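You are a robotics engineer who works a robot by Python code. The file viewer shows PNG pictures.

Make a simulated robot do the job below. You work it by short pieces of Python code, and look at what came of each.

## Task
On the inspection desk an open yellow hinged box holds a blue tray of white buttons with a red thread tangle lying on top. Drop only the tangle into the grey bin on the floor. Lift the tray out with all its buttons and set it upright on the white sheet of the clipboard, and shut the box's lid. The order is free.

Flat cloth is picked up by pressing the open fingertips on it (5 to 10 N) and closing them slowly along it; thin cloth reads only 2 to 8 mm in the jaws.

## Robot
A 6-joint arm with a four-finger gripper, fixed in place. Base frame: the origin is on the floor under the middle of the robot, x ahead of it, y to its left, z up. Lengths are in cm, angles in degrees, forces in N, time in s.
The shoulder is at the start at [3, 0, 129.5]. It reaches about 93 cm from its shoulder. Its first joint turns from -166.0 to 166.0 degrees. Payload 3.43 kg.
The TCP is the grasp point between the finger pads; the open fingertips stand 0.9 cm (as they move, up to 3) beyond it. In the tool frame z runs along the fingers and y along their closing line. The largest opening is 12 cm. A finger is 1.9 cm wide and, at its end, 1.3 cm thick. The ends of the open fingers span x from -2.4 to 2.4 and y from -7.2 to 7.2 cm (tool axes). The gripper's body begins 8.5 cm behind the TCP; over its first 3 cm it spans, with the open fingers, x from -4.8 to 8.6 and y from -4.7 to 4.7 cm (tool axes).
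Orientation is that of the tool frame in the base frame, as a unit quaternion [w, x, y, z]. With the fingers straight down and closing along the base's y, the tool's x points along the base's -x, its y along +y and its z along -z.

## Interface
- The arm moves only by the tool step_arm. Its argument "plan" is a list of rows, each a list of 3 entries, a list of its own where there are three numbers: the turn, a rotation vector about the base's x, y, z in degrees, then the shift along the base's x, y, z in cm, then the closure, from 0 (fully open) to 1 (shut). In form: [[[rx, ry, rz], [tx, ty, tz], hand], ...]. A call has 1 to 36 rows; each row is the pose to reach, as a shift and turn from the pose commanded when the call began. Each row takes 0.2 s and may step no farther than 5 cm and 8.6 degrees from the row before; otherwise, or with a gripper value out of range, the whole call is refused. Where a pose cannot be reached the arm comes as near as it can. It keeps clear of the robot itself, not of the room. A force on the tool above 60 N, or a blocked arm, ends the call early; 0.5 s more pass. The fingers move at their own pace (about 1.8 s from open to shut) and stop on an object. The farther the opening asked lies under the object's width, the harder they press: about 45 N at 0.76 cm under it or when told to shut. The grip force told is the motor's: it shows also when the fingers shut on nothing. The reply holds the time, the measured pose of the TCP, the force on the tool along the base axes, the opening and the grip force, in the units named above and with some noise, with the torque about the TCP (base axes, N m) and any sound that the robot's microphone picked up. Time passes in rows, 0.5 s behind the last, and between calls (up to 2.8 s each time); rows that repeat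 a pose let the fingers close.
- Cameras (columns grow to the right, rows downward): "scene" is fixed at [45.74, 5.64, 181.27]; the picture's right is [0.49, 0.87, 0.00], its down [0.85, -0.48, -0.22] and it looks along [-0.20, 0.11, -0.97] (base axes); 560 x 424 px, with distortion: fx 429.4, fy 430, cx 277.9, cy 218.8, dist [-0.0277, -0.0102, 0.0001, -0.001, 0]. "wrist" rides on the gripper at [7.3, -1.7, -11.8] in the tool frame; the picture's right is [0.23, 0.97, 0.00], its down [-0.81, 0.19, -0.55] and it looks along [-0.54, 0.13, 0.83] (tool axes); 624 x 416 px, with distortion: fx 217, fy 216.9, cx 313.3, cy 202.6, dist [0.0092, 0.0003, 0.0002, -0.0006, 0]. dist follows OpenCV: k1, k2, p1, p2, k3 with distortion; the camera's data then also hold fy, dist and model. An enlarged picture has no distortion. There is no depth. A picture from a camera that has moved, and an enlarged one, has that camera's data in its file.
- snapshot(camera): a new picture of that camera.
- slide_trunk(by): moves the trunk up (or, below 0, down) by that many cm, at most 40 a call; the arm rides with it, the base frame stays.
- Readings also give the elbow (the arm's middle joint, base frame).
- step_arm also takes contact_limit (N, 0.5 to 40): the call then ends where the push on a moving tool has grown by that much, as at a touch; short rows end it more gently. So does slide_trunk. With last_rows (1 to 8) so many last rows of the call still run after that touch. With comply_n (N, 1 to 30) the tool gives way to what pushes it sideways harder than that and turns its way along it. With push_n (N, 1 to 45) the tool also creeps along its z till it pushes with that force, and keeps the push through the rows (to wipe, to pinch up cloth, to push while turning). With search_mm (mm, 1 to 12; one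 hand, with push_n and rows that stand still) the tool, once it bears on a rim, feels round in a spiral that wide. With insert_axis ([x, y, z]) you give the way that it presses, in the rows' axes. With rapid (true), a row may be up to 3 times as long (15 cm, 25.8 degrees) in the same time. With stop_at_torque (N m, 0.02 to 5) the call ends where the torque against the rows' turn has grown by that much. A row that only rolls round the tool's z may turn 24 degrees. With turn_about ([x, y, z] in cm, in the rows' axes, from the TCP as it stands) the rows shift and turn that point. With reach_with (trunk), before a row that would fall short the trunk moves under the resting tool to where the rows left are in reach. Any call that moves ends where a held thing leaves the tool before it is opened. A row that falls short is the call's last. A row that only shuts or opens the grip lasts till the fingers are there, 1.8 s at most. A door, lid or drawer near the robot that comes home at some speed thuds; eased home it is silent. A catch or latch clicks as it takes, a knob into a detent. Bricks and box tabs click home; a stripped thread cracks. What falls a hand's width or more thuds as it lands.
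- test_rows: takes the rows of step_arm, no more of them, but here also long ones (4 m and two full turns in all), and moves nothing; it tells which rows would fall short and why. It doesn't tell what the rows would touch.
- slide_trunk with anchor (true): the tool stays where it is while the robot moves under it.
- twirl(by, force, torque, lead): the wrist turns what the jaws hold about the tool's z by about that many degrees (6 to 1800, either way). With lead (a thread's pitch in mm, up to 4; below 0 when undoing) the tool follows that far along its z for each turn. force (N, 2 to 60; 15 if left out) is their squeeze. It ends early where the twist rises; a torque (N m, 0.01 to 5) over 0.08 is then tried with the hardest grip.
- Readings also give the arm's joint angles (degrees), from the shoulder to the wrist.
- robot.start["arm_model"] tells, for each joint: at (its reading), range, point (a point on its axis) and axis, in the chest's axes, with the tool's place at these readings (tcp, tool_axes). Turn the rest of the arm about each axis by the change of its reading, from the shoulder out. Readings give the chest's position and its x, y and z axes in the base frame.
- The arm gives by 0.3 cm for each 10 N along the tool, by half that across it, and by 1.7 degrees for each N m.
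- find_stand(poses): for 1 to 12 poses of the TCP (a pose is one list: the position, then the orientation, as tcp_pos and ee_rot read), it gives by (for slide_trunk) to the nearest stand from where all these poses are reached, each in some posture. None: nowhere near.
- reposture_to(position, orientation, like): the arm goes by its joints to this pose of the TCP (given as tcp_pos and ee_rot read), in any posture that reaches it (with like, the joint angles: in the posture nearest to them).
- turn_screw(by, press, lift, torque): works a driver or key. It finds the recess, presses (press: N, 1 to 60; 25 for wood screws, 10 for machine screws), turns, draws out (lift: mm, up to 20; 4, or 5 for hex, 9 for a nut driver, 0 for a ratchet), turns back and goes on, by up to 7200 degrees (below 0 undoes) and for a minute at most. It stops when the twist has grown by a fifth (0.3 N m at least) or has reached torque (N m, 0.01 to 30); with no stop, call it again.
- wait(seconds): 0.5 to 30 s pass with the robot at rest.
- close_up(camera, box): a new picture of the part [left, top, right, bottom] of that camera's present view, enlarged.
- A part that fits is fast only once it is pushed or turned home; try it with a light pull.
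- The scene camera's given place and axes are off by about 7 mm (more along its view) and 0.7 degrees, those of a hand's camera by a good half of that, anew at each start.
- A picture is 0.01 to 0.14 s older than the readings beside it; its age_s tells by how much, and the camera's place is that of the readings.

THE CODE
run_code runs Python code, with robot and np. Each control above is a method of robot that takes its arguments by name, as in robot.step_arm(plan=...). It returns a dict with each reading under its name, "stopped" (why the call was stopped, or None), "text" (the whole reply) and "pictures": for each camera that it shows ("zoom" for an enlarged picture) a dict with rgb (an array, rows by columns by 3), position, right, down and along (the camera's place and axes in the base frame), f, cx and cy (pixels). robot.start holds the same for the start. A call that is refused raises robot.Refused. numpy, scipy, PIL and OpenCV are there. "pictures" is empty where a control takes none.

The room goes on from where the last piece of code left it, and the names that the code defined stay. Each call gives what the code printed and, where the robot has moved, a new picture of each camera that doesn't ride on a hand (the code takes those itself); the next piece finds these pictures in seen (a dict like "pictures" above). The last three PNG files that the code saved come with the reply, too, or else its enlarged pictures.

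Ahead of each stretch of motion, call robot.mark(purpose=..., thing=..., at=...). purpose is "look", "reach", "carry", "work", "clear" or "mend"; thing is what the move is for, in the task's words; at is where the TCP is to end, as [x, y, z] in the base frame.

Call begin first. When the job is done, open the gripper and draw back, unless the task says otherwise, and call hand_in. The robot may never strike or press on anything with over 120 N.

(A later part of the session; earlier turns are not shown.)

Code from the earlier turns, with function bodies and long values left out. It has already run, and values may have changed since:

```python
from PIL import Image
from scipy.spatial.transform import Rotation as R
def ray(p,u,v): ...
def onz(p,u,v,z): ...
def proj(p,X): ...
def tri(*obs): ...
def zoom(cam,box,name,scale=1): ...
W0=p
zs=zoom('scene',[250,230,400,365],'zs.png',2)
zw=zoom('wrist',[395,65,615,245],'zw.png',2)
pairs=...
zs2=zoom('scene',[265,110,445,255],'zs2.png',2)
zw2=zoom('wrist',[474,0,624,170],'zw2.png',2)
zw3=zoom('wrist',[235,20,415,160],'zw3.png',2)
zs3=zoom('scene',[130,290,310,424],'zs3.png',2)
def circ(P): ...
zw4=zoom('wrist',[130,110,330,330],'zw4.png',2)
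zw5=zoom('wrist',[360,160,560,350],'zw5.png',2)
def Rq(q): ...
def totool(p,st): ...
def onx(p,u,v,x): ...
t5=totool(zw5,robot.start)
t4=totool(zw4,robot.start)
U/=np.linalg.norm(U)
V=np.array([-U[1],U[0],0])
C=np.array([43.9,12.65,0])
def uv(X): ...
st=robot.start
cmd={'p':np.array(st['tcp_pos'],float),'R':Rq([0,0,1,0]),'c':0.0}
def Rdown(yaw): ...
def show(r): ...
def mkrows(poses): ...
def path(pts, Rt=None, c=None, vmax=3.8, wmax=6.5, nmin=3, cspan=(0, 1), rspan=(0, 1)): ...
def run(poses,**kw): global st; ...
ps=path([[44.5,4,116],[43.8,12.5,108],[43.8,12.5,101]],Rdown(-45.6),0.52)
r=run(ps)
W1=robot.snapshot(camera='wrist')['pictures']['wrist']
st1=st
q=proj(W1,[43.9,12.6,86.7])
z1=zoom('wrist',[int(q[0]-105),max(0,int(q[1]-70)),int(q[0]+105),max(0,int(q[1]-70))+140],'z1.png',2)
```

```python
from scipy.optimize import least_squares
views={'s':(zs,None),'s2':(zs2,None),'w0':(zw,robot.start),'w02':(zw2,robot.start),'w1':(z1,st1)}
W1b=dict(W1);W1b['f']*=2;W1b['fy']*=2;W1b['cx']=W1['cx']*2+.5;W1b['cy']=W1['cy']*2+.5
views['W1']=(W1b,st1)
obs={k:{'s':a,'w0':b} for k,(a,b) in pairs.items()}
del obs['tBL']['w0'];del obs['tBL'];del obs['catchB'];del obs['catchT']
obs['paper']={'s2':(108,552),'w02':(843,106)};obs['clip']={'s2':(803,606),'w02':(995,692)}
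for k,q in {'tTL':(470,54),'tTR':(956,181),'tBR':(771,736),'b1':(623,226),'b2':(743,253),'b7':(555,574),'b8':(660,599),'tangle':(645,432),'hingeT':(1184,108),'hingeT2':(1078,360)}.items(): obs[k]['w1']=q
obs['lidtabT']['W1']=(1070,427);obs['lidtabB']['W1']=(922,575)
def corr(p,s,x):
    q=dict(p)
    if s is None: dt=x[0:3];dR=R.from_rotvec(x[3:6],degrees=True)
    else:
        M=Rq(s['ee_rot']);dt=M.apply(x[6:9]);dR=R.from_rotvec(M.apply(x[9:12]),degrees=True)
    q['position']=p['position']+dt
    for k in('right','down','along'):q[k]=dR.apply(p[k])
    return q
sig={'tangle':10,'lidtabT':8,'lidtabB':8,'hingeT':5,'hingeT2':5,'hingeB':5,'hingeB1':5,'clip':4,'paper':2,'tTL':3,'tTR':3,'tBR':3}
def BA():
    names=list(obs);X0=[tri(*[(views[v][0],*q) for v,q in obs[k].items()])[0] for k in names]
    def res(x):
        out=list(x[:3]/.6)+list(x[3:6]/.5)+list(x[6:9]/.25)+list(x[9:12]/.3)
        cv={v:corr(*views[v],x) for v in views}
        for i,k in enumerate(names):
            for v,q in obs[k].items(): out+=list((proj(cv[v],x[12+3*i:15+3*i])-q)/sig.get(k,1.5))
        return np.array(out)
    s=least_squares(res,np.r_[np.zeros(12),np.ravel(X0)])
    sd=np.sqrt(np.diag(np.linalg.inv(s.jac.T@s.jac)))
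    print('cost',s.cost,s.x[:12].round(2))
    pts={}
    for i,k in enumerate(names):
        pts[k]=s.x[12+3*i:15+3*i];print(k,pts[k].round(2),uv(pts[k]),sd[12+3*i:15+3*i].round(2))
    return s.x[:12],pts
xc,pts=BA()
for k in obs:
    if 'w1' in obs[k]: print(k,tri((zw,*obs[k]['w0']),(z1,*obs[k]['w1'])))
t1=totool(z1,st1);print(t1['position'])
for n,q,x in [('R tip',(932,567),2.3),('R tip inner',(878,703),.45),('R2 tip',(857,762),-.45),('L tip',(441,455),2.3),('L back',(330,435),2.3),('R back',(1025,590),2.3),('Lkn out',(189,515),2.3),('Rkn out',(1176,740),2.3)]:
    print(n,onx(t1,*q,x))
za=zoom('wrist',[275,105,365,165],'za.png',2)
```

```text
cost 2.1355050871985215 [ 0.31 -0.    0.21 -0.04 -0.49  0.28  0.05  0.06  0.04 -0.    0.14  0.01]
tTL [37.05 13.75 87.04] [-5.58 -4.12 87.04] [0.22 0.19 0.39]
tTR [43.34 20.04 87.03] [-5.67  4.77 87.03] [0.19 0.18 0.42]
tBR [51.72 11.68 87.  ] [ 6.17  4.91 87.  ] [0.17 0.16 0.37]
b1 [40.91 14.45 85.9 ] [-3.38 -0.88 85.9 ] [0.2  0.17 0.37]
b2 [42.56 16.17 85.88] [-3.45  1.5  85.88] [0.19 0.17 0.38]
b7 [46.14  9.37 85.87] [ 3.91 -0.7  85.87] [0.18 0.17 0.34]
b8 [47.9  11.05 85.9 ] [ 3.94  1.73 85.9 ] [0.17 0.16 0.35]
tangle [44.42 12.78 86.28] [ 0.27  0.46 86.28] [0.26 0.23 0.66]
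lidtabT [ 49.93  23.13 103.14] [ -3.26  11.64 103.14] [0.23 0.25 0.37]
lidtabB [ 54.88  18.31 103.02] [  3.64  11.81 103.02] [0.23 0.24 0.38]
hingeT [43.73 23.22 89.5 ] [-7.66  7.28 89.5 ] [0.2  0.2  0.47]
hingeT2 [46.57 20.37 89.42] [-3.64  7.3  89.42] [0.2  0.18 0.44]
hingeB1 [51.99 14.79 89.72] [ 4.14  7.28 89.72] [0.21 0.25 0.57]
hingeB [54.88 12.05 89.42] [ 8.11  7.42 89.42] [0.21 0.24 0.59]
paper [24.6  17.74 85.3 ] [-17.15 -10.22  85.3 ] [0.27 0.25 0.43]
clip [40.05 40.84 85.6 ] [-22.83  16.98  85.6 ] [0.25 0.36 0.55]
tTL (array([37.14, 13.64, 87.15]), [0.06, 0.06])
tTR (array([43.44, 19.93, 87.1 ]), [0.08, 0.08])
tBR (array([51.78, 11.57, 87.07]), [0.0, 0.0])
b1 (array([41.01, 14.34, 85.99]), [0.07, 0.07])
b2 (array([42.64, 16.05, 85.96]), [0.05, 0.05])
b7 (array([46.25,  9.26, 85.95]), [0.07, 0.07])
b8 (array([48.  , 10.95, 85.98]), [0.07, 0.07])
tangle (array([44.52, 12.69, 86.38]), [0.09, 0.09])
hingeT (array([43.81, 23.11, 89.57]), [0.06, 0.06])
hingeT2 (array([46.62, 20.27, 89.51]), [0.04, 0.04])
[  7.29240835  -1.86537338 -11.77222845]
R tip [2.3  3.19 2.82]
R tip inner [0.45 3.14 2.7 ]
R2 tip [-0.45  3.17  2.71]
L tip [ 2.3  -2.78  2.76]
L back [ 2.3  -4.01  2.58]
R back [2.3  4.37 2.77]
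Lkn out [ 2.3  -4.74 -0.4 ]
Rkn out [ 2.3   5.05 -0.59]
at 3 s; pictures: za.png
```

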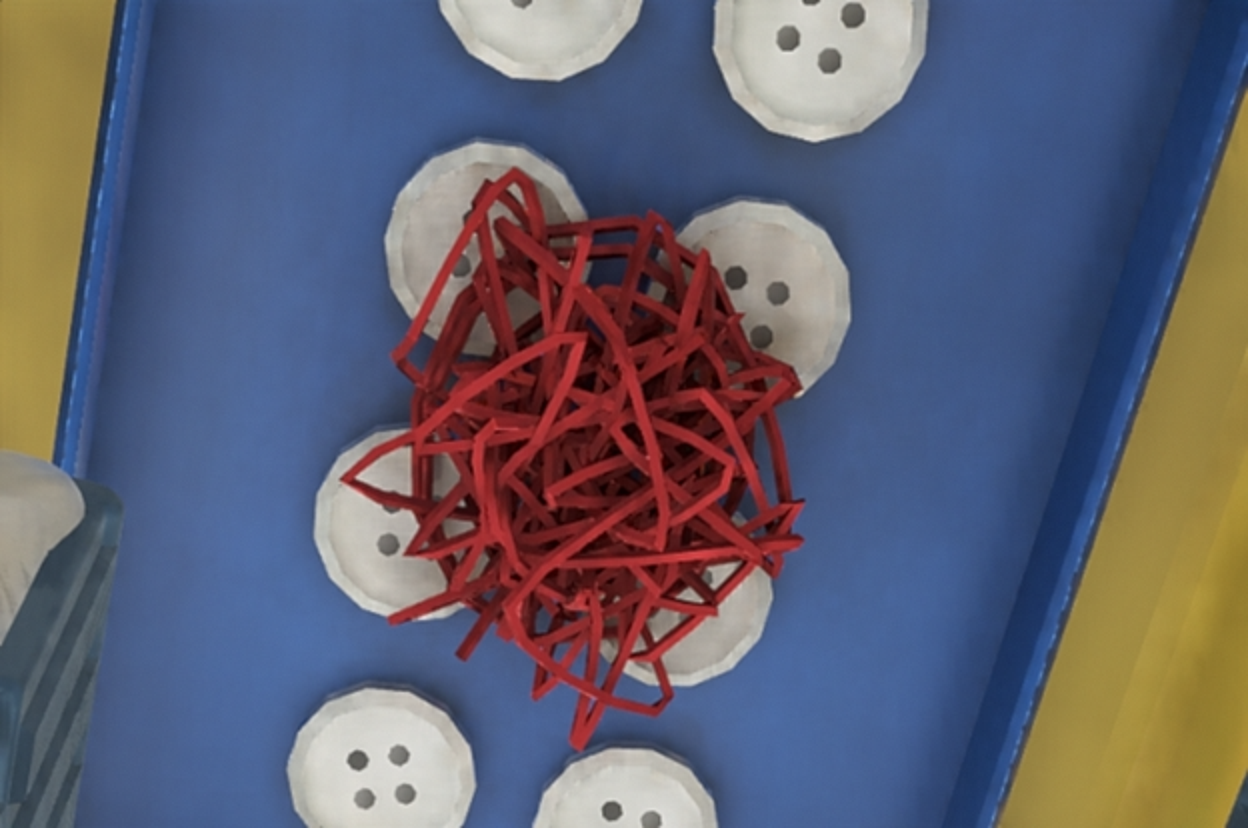

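```python
zf1=zoom('wrist',[325,150,460,240],'zf1.png',2)
zf2=zoom('wrist',[190,125,325,215],'zf2.png',2)
zf3=zoom('wrist',[180,240,510,400],'zf3.png',2)
print(z1['position'],zf1['position'],W1['position'],W1['right'],W1['down'],W1['along'])
```

```text
[ 37.41  16.54 112.88] [ 37.41  16.54 112.88] [ 37.41  16.54 112.88] [ 0.5323  0.8465 -0.0021] [ 0.706  -0.4426  0.553 ] [ 0.4672 -0.2958 -0.8332]
at 3 s; pictures: zf1.png, zf2.png, zf3.png
```

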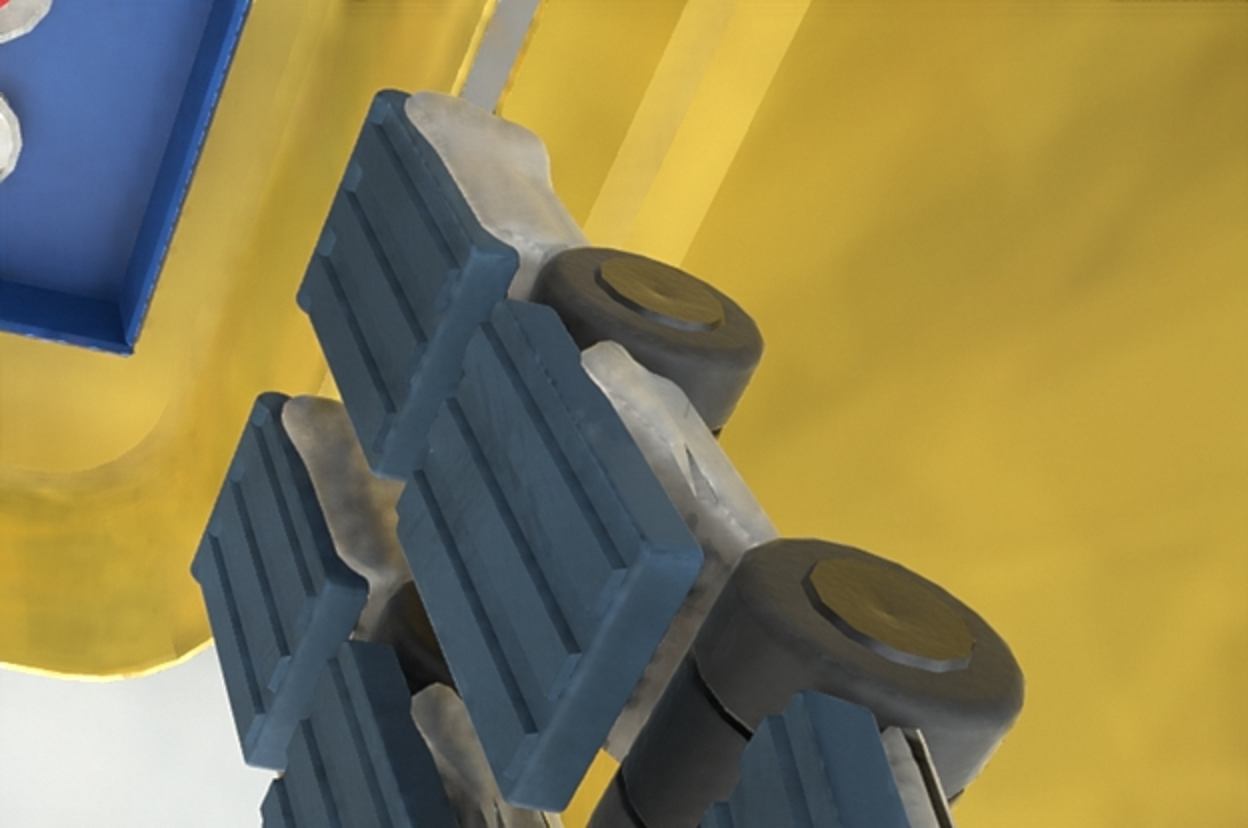

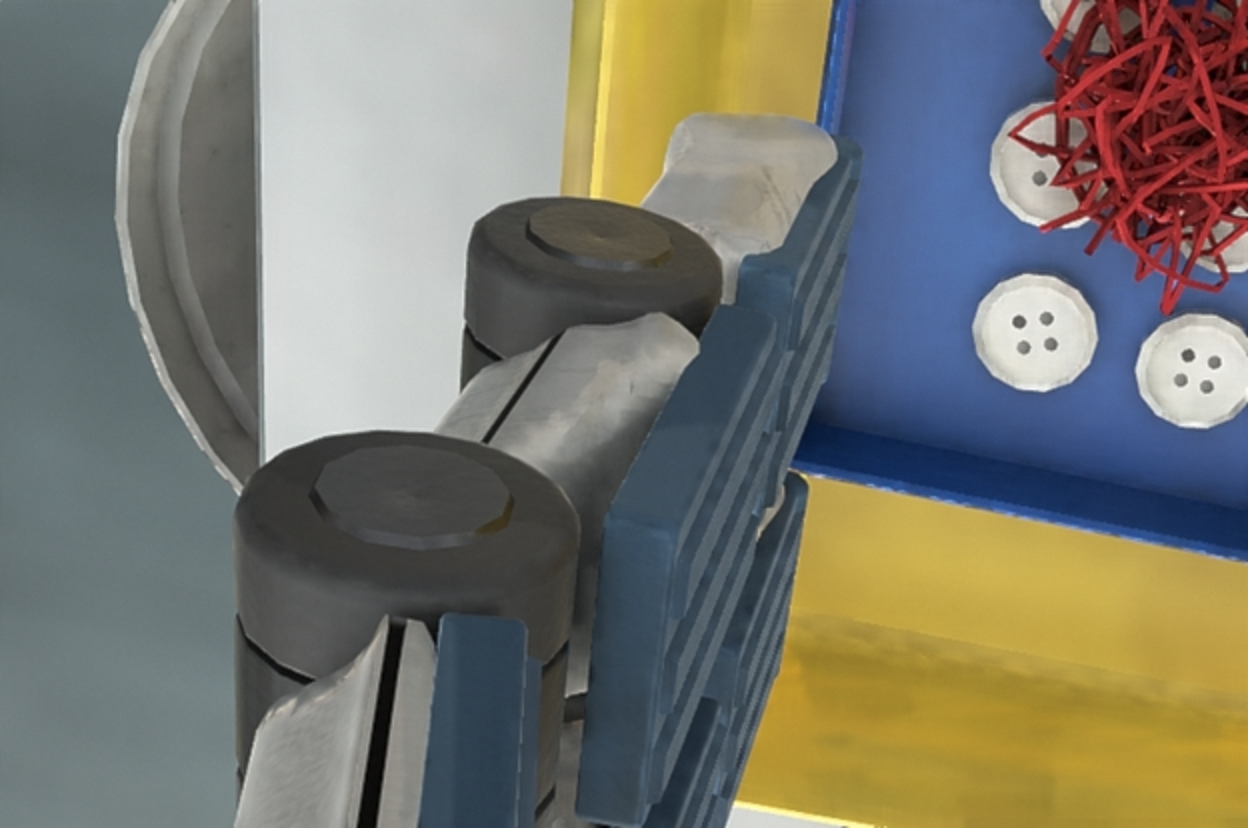

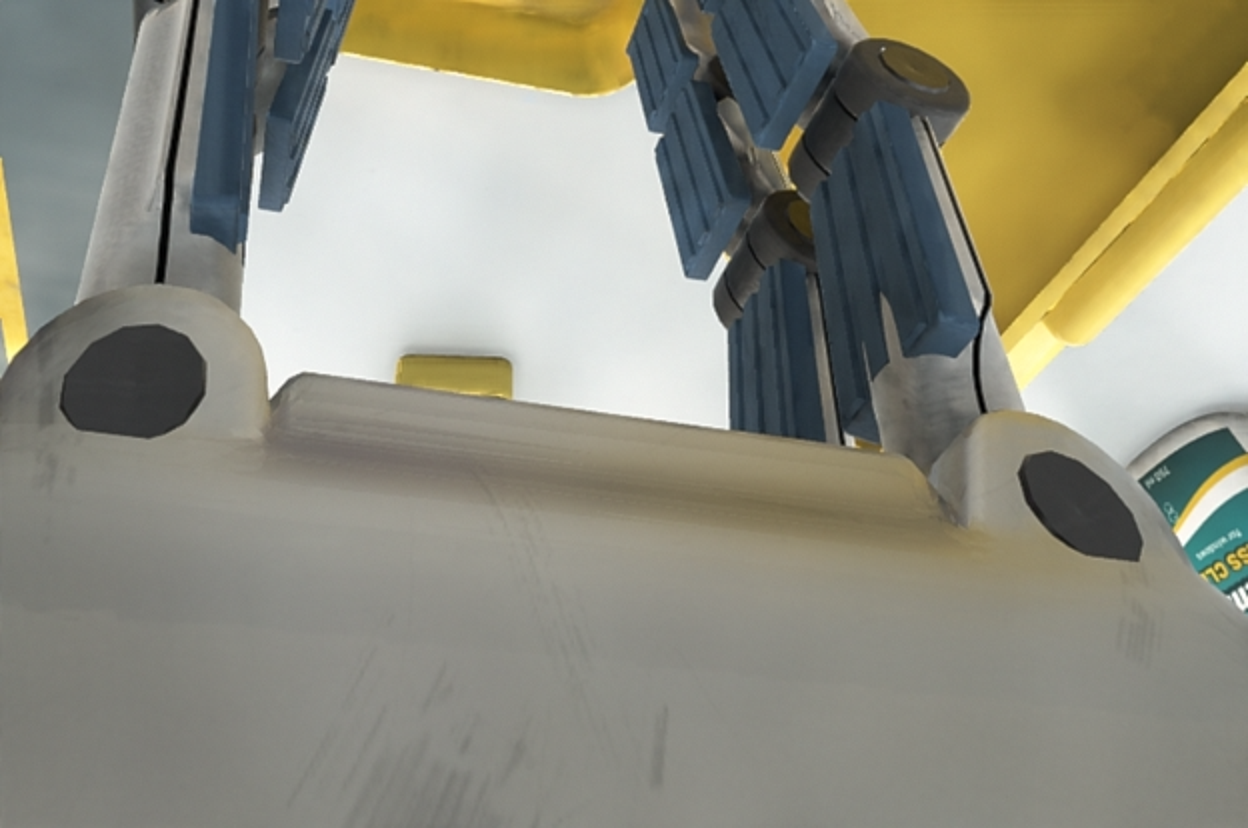

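```python
T0=totool(W0,{'ee_rot':[0,0,1,0],'tcp_pos':[45.96,-18.89,120.94]})
qq=cmd['R'].as_quat();T1=totool(W1,{'ee_rot':[qq[3],*qq[:3]],'tcp_pos':cmd['p']})
for T in(T0,T1):print([np.round(T[k],4) for k in('position','right','down','along')])
AX={k:(T0[k]+T1[k])/2 for k in('right','down','along')}
def tcam(p,x):
    q=dict(p);q['position']=np.array([7.3,-1.7,-11.8])+x[:3];dR=R.from_rotvec(x[3:6],degrees=True)
    for k in AX:q[k]=dR.apply(AX[k])
    return q
g0,g1=11.98,5.78
def fres(x,y):
    # y: k1(x,dy,z0,z1), k2(x,dy,z0,z1), base(x,y,z), tip(z0,z1,xo,xi)
    L=[(zw5,(630,220),[y[0],g0/2+y[1],y[2]],3),(zw4,(422,149),[y[0],-g0/2-y[1],y[2]],3),
       (zf1,(661,287),[y[0],g1/2+y[1],y[3]],3),(zf2,(600,231),[y[0],-g1/2-y[1],y[3]],3),
       (zw5,(845,432),[y[4],g0/2+y[5],y[6]],3),(zw4,(207,283),[y[4],-g0/2-y[5],y[6]],3),
       (zf1,(890,607),[y[4],g1/2+y[5],y[7]],3),(zf2,(412,491),[y[4],-g1/2-y[5],y[7]],3),
       (zf3,(1079,504),[y[8],y[9],y[10]],3),(zf3,(134,380),[y[8],-y[9],y[10]],3),
       (zf1,(377,90),[y[13],g1/2,y[12]],6),(zf1,(296,302),[y[14],g1/2,y[12]],6),(zf1,(259,393),[-y[14],g1/2,y[12]],6),(zf1,(191,575),[-y[13],g1/2,y[12]],6),(zf2,(864,143),[y[13],-g1/2,y[12]],6),
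       (zw5,(438,92),[y[13],g0/2,y[11]],5),(zw5,(380,193),[y[14],g0/2,y[11]],5),(zw5,(355,239),[-y[14],g0/2,y[11]],5),(zw5,(308,323),[-y[13],g0/2,y[11]],5),
       (zw4,(612,106),[y[13],-g0/2,y[11]],5),(zw4,(611,216),[y[14],-g0/2,y[11]],5),(zw4,(609,264),[-y[14],-g0/2,y[11]],5),(zw4,(608,353),[-y[13],-g0/2,y[11]],5)]
    out=[]
    for p,q,X,s in L: out+=list((proj(tcam(p,x),X)-q)/s)
    return out
y0=np.array([2.4,1.2,-2.4,-.3,2.4,1.2,-5.8,-3.7,2.6,3,-9.2,.5,2.7,2.3,.45])
s=least_squares(lambda v:np.r_[v[:3]/.25,v[3:6]/.3,fres(v[:6],v[6:])],np.r_[np.zeros(6),y0])
print(s.cost,s.x.round(2),np.sqrt(np.diag(np.linalg.inv(s.jac.T@s.jac))).round(2),s.fun.round(1),sep='\n')
```

```text
[array([  7.11,  -1.78, -11.82]), array([0.2304, 0.9731, 0.001 ]), array([-0.8103,  0.1924, -0.5535]), array([-0.5389,  0.1267,  0.8328])]
[array([  7.3573,  -1.7388, -11.88  ]), array([0.2324, 0.9726, 0.0021]), array([-0.8102,  0.1947, -0.553 ]), array([-0.5382,  0.1268,  0.8332])]
2.8474523550676922
[-0.03 -0.31 -0.    0.03 -0.05  0.07  2.45  1.29 -2.23 -0.3   2.47  1.36
 -5.64 -3.74  2.48  3.1  -8.98  0.74  2.54  2.35  0.45]
[0.07 0.05 0.25 0.16 0.27 0.12 0.05 0.04 0.26 0.27 0.06 0.04 0.25 0.26
 0.11 0.05 0.26 0.26 0.26 0.03 0.03]
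[-0.1 -1.3 -0.   0.1 -0.2  0.2  0.6 -0.5  0.2  0.2 -0.4  0.4 -0.1 -0.3
 -0.1 -0.8 -0.5  0.5 -0.1  0.5  0.2 -0.4 -0.1  0.4  0.  -0.3  0.4 -0.3
 -0.1  0.  -0.   0.4 -0.3 -0.3  0.3  0.3  0.1 -0.2  0.1  0.1  0.1 -0.2
  0.1 -0.1  0.1  0.1 -0.1  0.2  0.2  0.1  0.1  0. ]
at 3 s; pictures: none, as the robot has not moved
```

```python
xf=s.x.copy()
def P(u,v,z): return C+u*U+v*V+np.array([0,0,z])
r=run(path([P(0.25,0.1,91.5)],Rdown(-45.0),1-5.0/12,vmax=2.8))
st2=st
W2=robot.snapshot(camera='wrist')['pictures']['wrist'];print(W2['position'],cmd['p']+cmd['R'].apply([7.3,-1.7,-11.8]))
Image.fromarray(W2['rgb']).resize((1248,832),Image.BICUBIC).save('w2.png')
z2=zoom('wrist',[195,65,450,235],'z2.png',2)
z2b=zoom('wrist',[255,105,390,195],'z2b.png',2)
```

```text
{'stopped': None, 'clock': 4.9, 'tcp_pos': [44.22, 12.54, 91.58], 'ee_rot': [-0.001, 0.383, 0.924, 0.001], 'wrist_force': [0.0, 0.1, -0.2], 'torque': [-0.03, 0.01, 0.04], 'finger_gap': 4.98, 'finger_force': 0.1, 'joint angles': [-16.7, 54.7, 0.0, 110.2, 1.0, 15.2, 60.8]}
["joints allow a turn about the tool's z of: [110.0, -230.0]"]
[ 37.99  16.33 103.43] [ 37.78246411  16.50128691 103.3       ]
at 5 s; pictures: scene, w2.png, z2.png, z2b.png
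```

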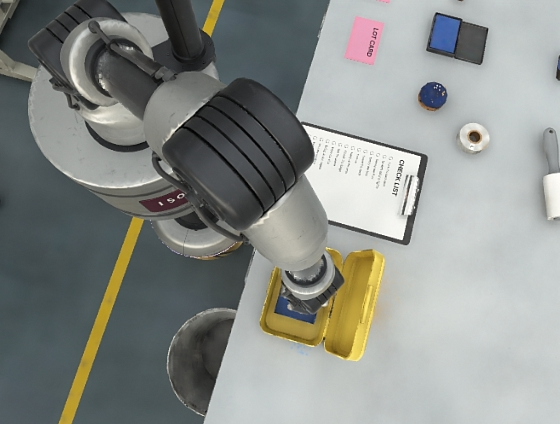

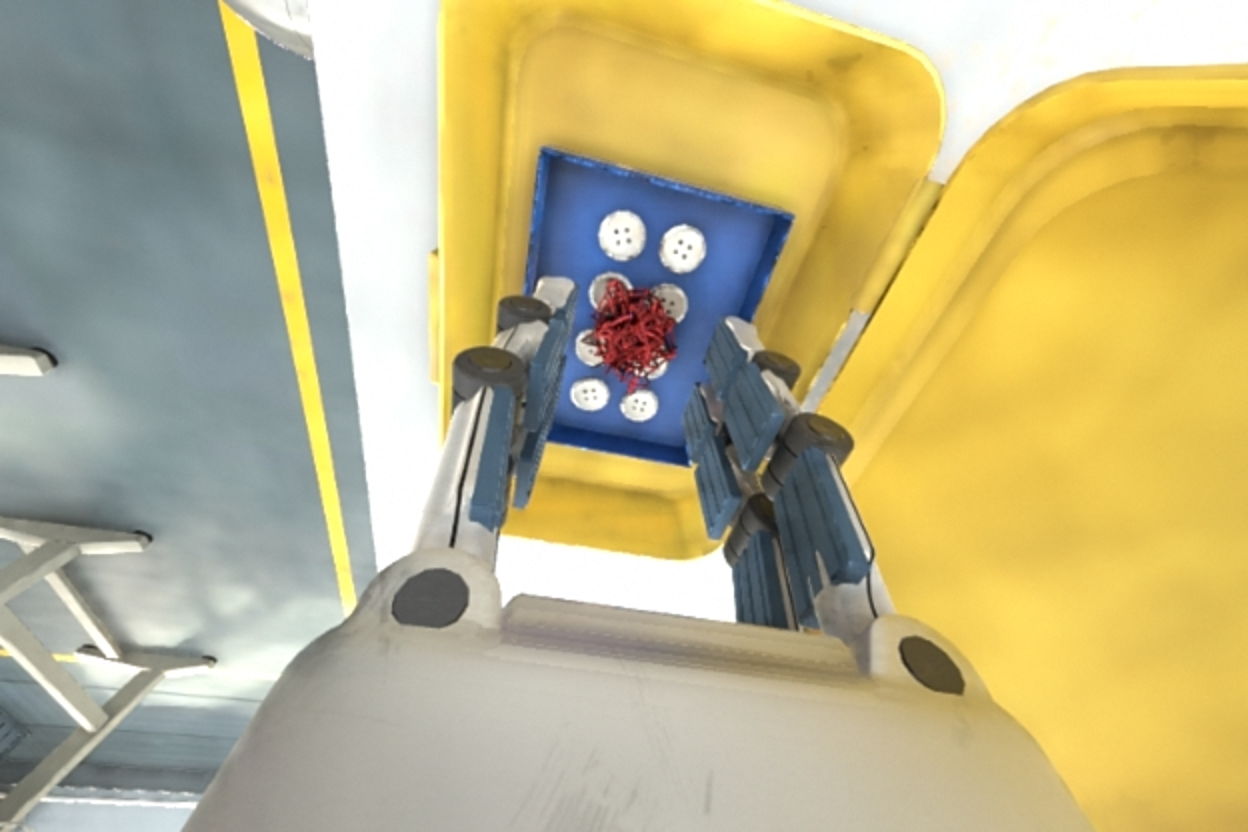

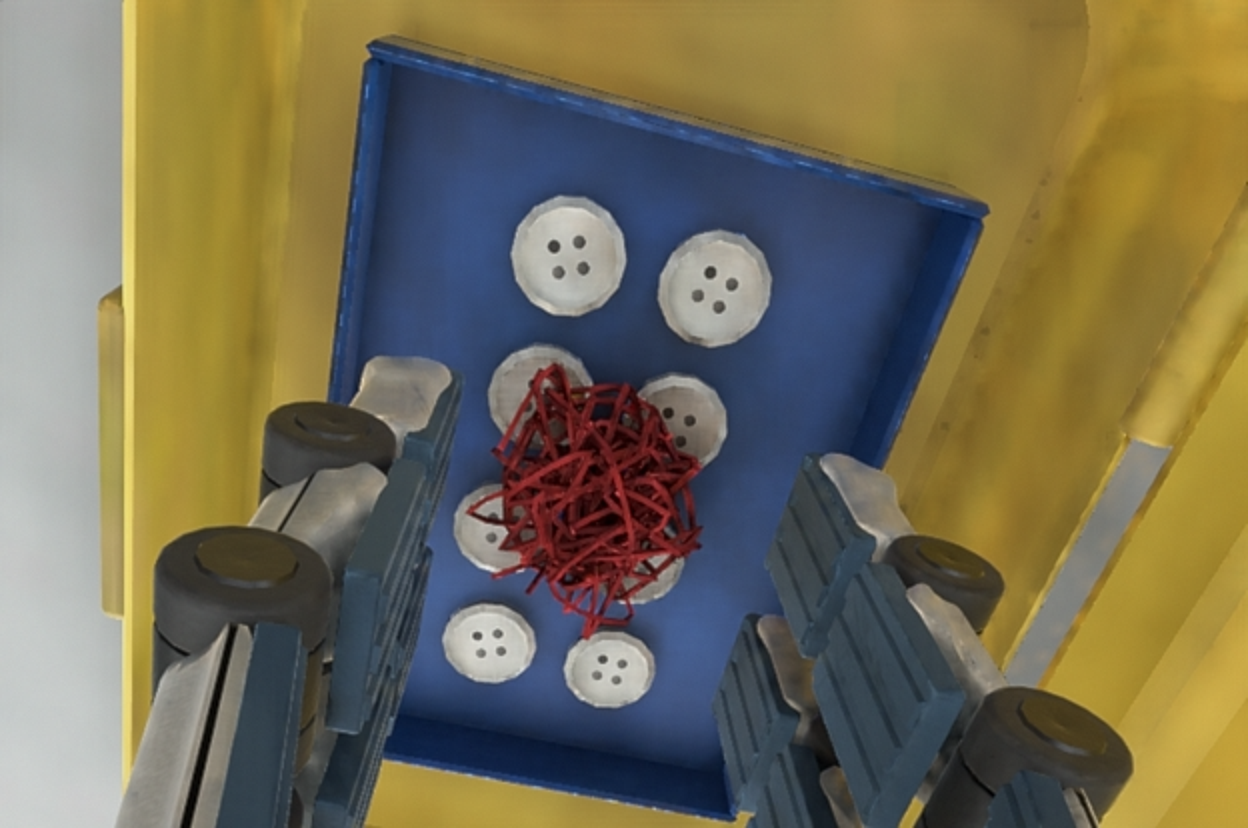

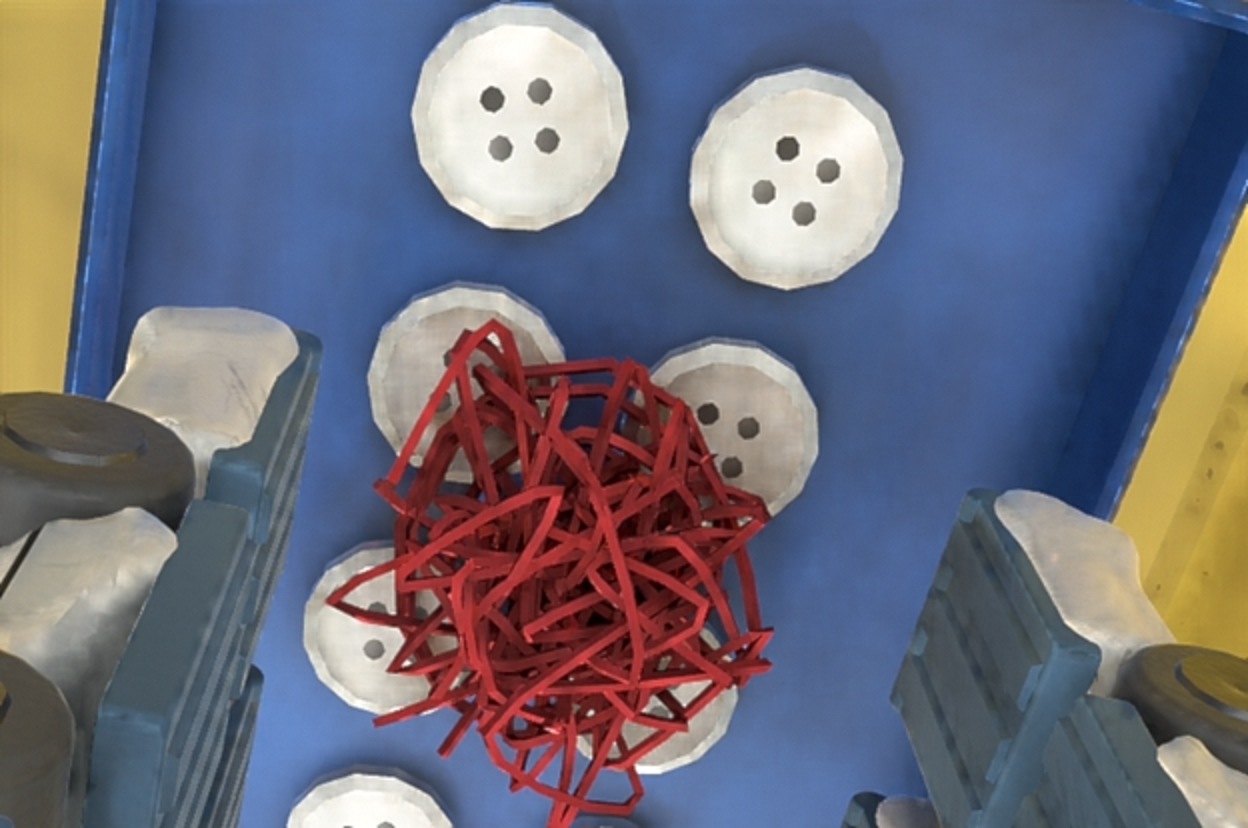

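```python
views.update({'w2':(z2,st2),'w2b':(z2b,st2),'wa':(za,st1)})
for k,q in {'tTL':(366,46),'tTR':(990,208),'tBR':(733,822),'b1':(568.5,257),'b2':(714.5,289.5),'b7':(489.5,643.5),'b8':(609.5,669.5),'hingeT2':(1150,442)}.items(): obs[k]['w2']=q
obs['b1']['w2b']=(519.5,119.5);obs['b2']['w2b']=(795.5,181)
obs.pop('tangle',None)
for i,(a,b) in enumerate([((517,171),(494,321)),((343,481),(329,601)),((582,337),(562,490)),((660,546),(636,682)),((803,503),(772,631)),((729,463),(706,606)),((391,620),(375,722)),((550,500),(530,636)),((703,394),(680,541)),((492,424),(470,564)),((394,355),(377,487)),((670,700),(640,795)),((778,293),(748,427)),((388,544),(374,649))]):
    obs['th%d'%i]={'wa':a,'w2b':b};sig['th%d'%i]=2
def BA():
    names=list(obs);X0=[tri(*[(views[v][0],*q) for v,q in obs[k].items()])[0] for k in names]
    sts=[]
    for v in views:
        if views[v][1] is not None and not any(views[v][1] is t for t in sts): sts.append(views[v][1])
    n0=12+6*len(sts)
    def cams(x):
        cv={}
        for v in views:
            q=corr(*views[v],x)
            for j,t in enumerate(sts):
                if views[v][1] is t:
                    q['position']=q['position']+x[12+6*j:15+6*j];dR=R.from_rotvec(x[15+6*j:18+6*j],degrees=True)
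                    for k in AX:q[k]=dR.apply(q[k])
            cv[v]=q
        return cv
    def res(x):
        out=list(x[:3]/.6)+list(x[3:6]/.5)+list((x[6:9]-xf[:3])/[.07,.05,.001])+list((x[9:12]-xf[3:6])/[.16,.27,.12])+list(x[12:n0]/.08)
        cv=cams(x)
        for i,k in enumerate(names):
            for v,q in obs[k].items(): out+=list((proj(cv[v],x[n0+3*i:n0+3+3*i])-q)/sig.get(k,1.0))
        return np.array(out)
    s=least_squares(res,np.r_[np.zeros(n0),np.ravel(X0)])
    sd=np.sqrt(np.diag(np.linalg.inv(s.jac.T@s.jac)))
    print('cost',s.cost,s.x[:n0].round(2))
    pts={}
    for i,k in enumerate(names):
        pts[k]=s.x[n0+3*i:n0+3+3*i];print(k,pts[k].round(2),uv(pts[k]),sd[n0+3*i:n0+3+3*i].round(2))
    return s.x[:12],pts,cams(s.x)
xc,pts,CV=BA()
print(CV['w2']['position'], CV['w2']['position']-cmd['R'].apply(np.array([7.3,-1.7,-11.8])+xc[6:9]),cmd['p'])
```

```text
cost 8.195926825113418 [ 0.31 -0.14  0.27 -0.15 -0.44  0.34 -0.02 -0.3   0.   -0.06  0.18  0.
 -0.06  0.01 -0.01  0.01  0.05  0.03  0.09 -0.04  0.04 -0.04 -0.04  0.
 -0.04  0.03 -0.04  0.03  0.01 -0.  ]
tTL [36.96 13.41 87.18] [-5.4  -4.43 87.18] [0.11 0.1  0.21]
tTR [43.24 19.74 87.1 ] [-5.52  4.49 87.1 ] [0.11 0.11 0.23]
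tBR [51.62 11.35 87.13] [ 6.33  4.6  87.13] [0.12 0.1  0.17]
b1 [40.82 14.13 86.  ] [-3.21 -1.17 86.  ] [0.1  0.1  0.16]
b2 [42.47 15.84 85.98] [-3.28  1.21 85.98] [0.1  0.1  0.17]
b7 [46.06  9.05 85.96] [ 4.08 -0.98 85.96] [0.1  0.1  0.14]
b8 [47.8  10.73 85.98] [ 4.1   1.44 85.98] [0.1  0.1  0.14]
lidtabT [ 49.86  22.82 103.2 ] [ -3.09  11.38 103.2 ] [0.2  0.21 0.25]
lidtabB [ 54.81  18.01 103.08] [  3.81  11.54 103.08] [0.21 0.21 0.27]
hingeT [43.64 22.89 89.59] [-7.5   6.98 89.59] [0.13 0.15 0.33]
hingeT2 [46.47 20.06 89.5 ] [-3.49  7.02 89.5 ] [0.14 0.12 0.24]
hingeB1 [51.9  14.48 89.78] [ 4.29  7.   89.78] [0.17 0.22 0.47]
hingeB [54.79 11.75 89.47] [ 8.27  7.15 89.47] [0.18 0.21 0.49]
paper [24.53 17.39 85.46] [-16.95 -10.52  85.46] [0.14 0.16 0.26]
clip [39.94 40.46 85.76] [-22.63  16.64  85.76] [0.16 0.32 0.4 ]
th0 [41.97 13.17 86.66] [-1.73 -1.01 86.66] [0.12 0.1  0.3 ]
th1 [43.4  10.45 86.48] [ 1.21 -1.9  86.48] [0.11 0.11 0.23]
th2 [43.18 13.07 87.7 ] [-0.8  -0.22 87.7 ] [0.11 0.1  0.24]
th3 [45.   12.72 87.78] [ 0.72  0.83 87.78] [0.12 0.1  0.21]
th4 [45.58 13.85 86.97] [ 0.32  2.04 86.97] [0.12 0.1  0.22]
th5 [44.72 13.57 87.7 ] [-8.00e-02  1.23e+00  8.77e+01] [0.12 0.1  0.22]
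th6 [44.7  10.08 86.41] [ 2.39 -1.23 86.41] [0.12 0.11 0.22]
th7 [44.23 12.1  87.54] [ 0.63 -0.15 87.54] [0.12 0.1  0.22]
th8 [44.14 13.66 87.56] [-0.55  0.88 87.56] [0.12 0.1  0.23]
th9 [43.46 11.99 87.37] [ 0.16 -0.78 87.37] [0.11 0.1  0.23]
th10 [42.74 11.43 86.41] [ 5.000e-02 -1.690e+00  8.641e+01] [0.11 0.11 0.25]
th11 [46.67 11.87 86.53] [ 2.5   1.43 86.53] [0.13 0.1  0.22]
th12 [44.19 14.47 85.88] [-1.1   1.48 85.88] [0.13 0.1  0.28]
th13 [44.21 10.36 85.96] [ 1.86 -1.38 85.96] [0.12 0.11 0.24]
[ 37.75506939  16.13395325 103.39442881] [44.31360262 12.39951395 91.59442948] [44.14642514 12.54148893 91.5       ]
at 5 s; pictures: none, as the robot has not moved
```

```python
tg=P(0.25,0.12,88.92)
robot.mark(purpose='reach',thing='red thread tangle',at=[float(a) for a in tg])
ps=path([tg],vmax=1.2)
ps+=[(tg,cmd['R'],1-g/12) for g in (4.2,3.4,2.7,2.7)]
r=run(ps)
z3=zoom('wrist',[195,65,450,235],'z3.png',2)
```

```text
{'stopped': None, 'clock': 7.4, 'tcp_pos': [44.16, 12.5, 89.07], 'ee_rot': [-0.001, 0.383, 0.924, 0.001], 'wrist_force': [-0.2, -0.2, 0.2], 'torque': [0.0, 0.04, 0.01], 'finger_gap': 2.78, 'finger_force': 4.8, 'joint angles': [-16.8, 58.4, 0.0, 108.5, 1.1, 13.0, 60.7]}
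['mean force: [0.09, 0.06, 0.0]', "joints allow a turn about the tool's z of: [110.0, -230.0]"]
at 7 s; pictures: scene, z3.png
```

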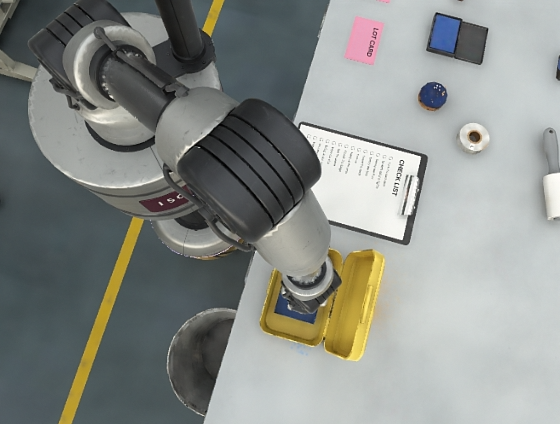

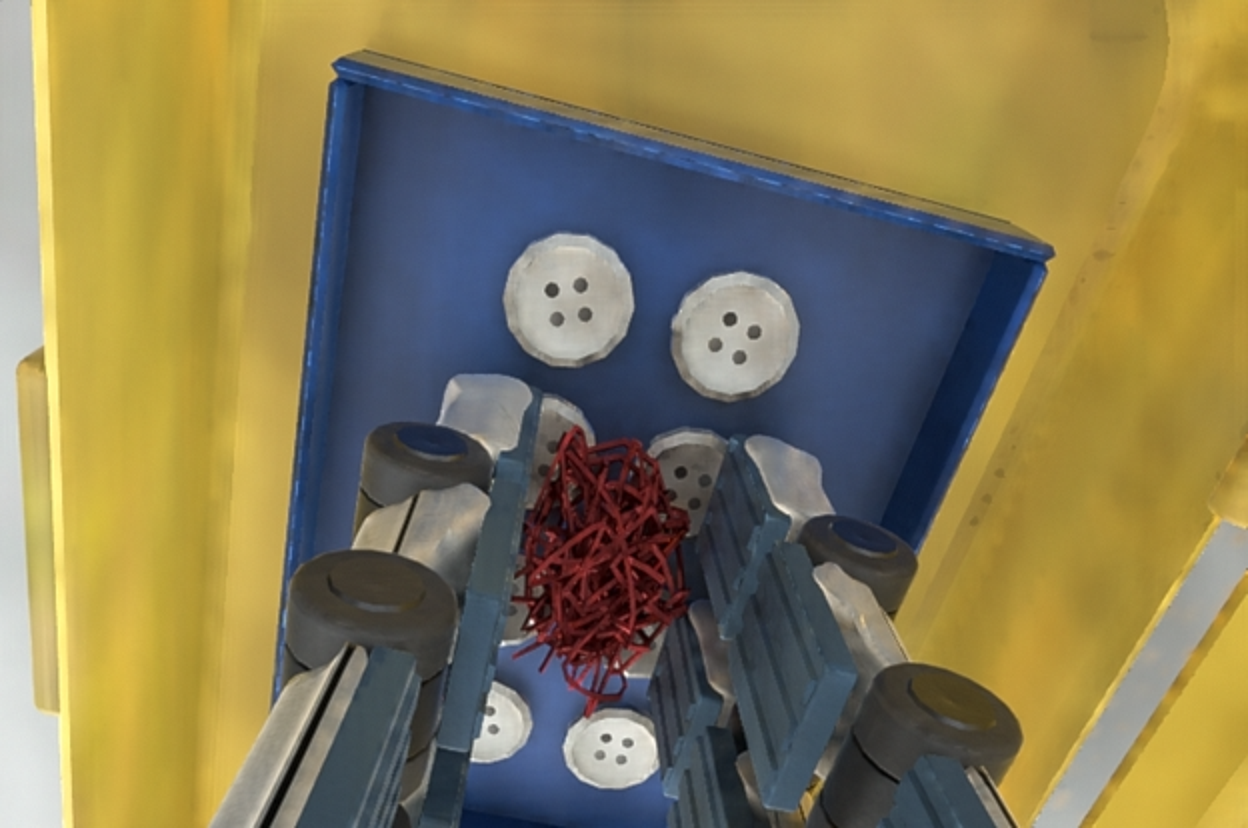

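```python
drop=np.array([45.0,-21.3,66.0])
robot.mark(purpose='carry',thing='red thread tangle',at=[float(a) for a in drop])
cc=1-2.3/12
ps=[(cmd['p'],cmd['R'],cc)]+[(p,Rr,cc) for p,Rr,_ in path([P(0.25,0.12,95),P(1.0,-0.8,98.5)],vmax=3)]
r=run(ps)
st4=st
z4=zoom('wrist',[195,65,450,235],'z4.png',2)
ps=path([[45,0,103],[45,-24,104],[45,-21.3,98],drop])
print(len(ps),robot.test_rows(plan=mkrows(ps))['text'])
for p_,_,_ in ps: print(p_.round(1),uv(p_),((p_[0]+p_[1]-39.3)/1.414).round(1))
```

```text
{'stopped': None, 'clock': 9.5, 'tcp_pos': [43.82, 11.28, 98.52], 'ee_rot': [0.002, 0.382, 0.924, 0.0], 'wrist_force': [-0.1, -0.9, 0.4], 'torque': [-0.04, 0.02, 0.01], 'finger_gap': 2.45, 'finger_force': 7.2, 'joint angles': [-15.5, 43.9, 0.0, 114.7, -0.1, 21.3, 60.6]}
["joints allow a turn about the tool's z of: [110.0, -230.0]"]
24 every row is in reach
[44.  11.1 98.6] [ 1.19 -0.96 98.6 ] 11.2
[44.1 10.4 98.9] [ 1.77 -1.45 98.87] 10.7
[44.2  9.1 99.3] [ 2.75 -2.28 99.3 ] 9.9
[44.3  7.3 99.8] [ 4.12 -3.47 99.81] 8.7
[ 44.4   4.9 100.4] [  5.88  -5.03 100.36] 7.1
[ 44.5   2.  100.9] [  8.04  -6.98 100.89] 5.1
[ 44.7  -1.4 101.3] [ 10.6   -9.33 101.32] 2.8
[ 44.8  -5.1 101.5] [ 13.25 -11.78 101.51] 0.3
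[ 44.8  -8.7 101.3] [ 15.88 -14.26 101.34] -2.2
[ 44.9 -12.2 100.7] [ 18.46 -16.69 100.66] -4.7
[ 44.9 -15.5  99.2] [ 20.84 -18.96  99.19] -7.0
[ 45.  -18.1  96.7] [ 22.72 -20.77  96.72] -8.8
[ 45.  -19.8  93.5] [ 23.9  -21.91  93.51] -10.0
[ 45.  -20.6  90. ] [ 24.54 -22.52  90.  ] -10.6
[ 45.  -21.1  86.4] [ 24.85 -22.83  86.42] -10.9
[ 45.  -21.3  82.8] [ 25.   -22.97  82.8 ] -11.0
[ 45.  -21.3  79.2] [ 25.04 -23.01  79.19] -11.1
[ 45.  -21.3  75.7] [ 25.05 -23.02  75.69] -11.1
[ 45.  -21.3  72.7] [ 25.04 -23.    72.73] -11.1
[ 45.  -21.3  70.3] [ 25.02 -22.99  70.31] -11.0
[ 45.  -21.3  68.4] [ 25.02 -22.99  68.42] -11.0
[ 45.  -21.3  67.1] [ 25.01 -22.98  67.08] -11.0
[ 45.  -21.3  66.3] [ 25.01 -22.98  66.27] -11.0
[ 45.  -21.3  66. ] [ 25.01 -22.98  66.  ] -11.0
at 10 s; pictures: scene, z4.png
```

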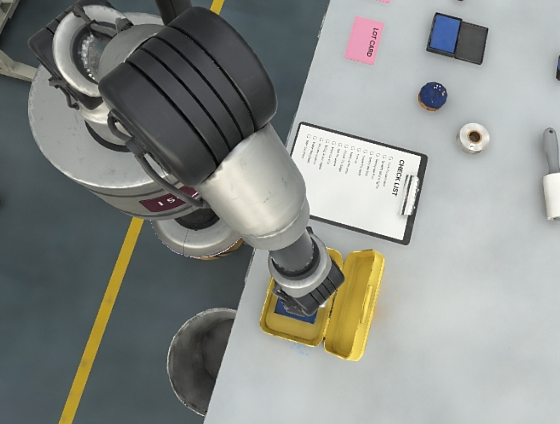

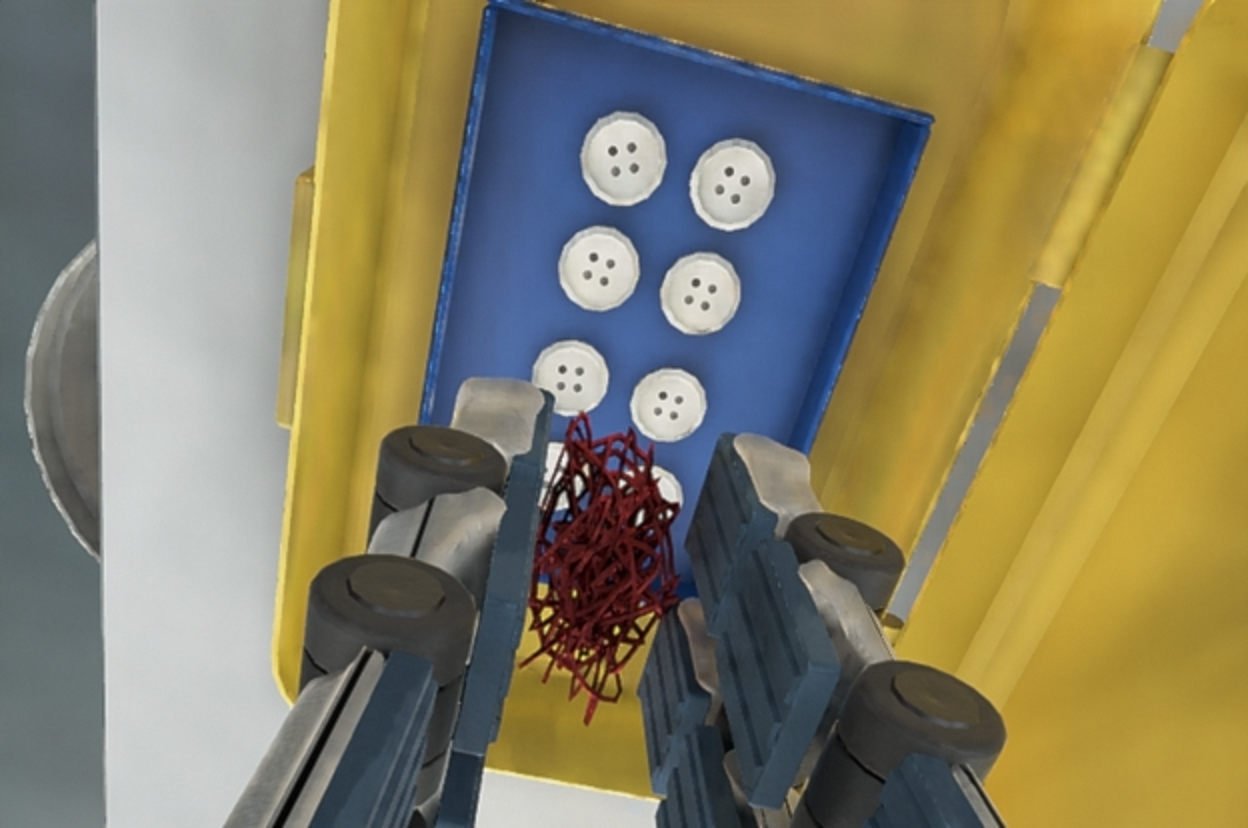

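```python
drop=np.array([45.0,-21.3,70.0])
robot.mark(purpose='carry',thing='red thread tangle',at=[float(a) for a in drop])
ps=path([[45,0,101],[45,-24,103],[45,-21.3,97],drop],vmax=4.2)
r=run(ps)
W5=robot.snapshot(camera='wrist')['pictures']['wrist'];st5=st
Image.fromarray(W5['rgb']).resize((1248,832),Image.BICUBIC).save('w5.png')
print(proj(W5,[45,-21.3,40])*2,proj(W5,[45,-21.3,1])*2)
zs5=zoom('scene',[250,230,400,365],'zs5.png',2)
```

```text
{'stopped': None, 'clock': 13.9, 'tcp_pos': [45.08, -21.33, 70.06], 'ee_rot': [0.002, 0.382, 0.924, 0.0], 'wrist_force': [-0.1, 0.6, -0.2], 'torque': [0.02, 0.0, -0.01], 'finger_gap': 2.49, 'finger_force': 7.6, 'joint angles': [27.0, 90.4, 0.0, 75.2, 0.1, 14.4, 17.9]}
["joints allow a turn about the tool's z of: [150.0, -190.0]"]
[626.49019168 215.64894599] [626.42021813 170.7640959 ]
at 14 s; pictures: scene, w5.png, zs5.png
```

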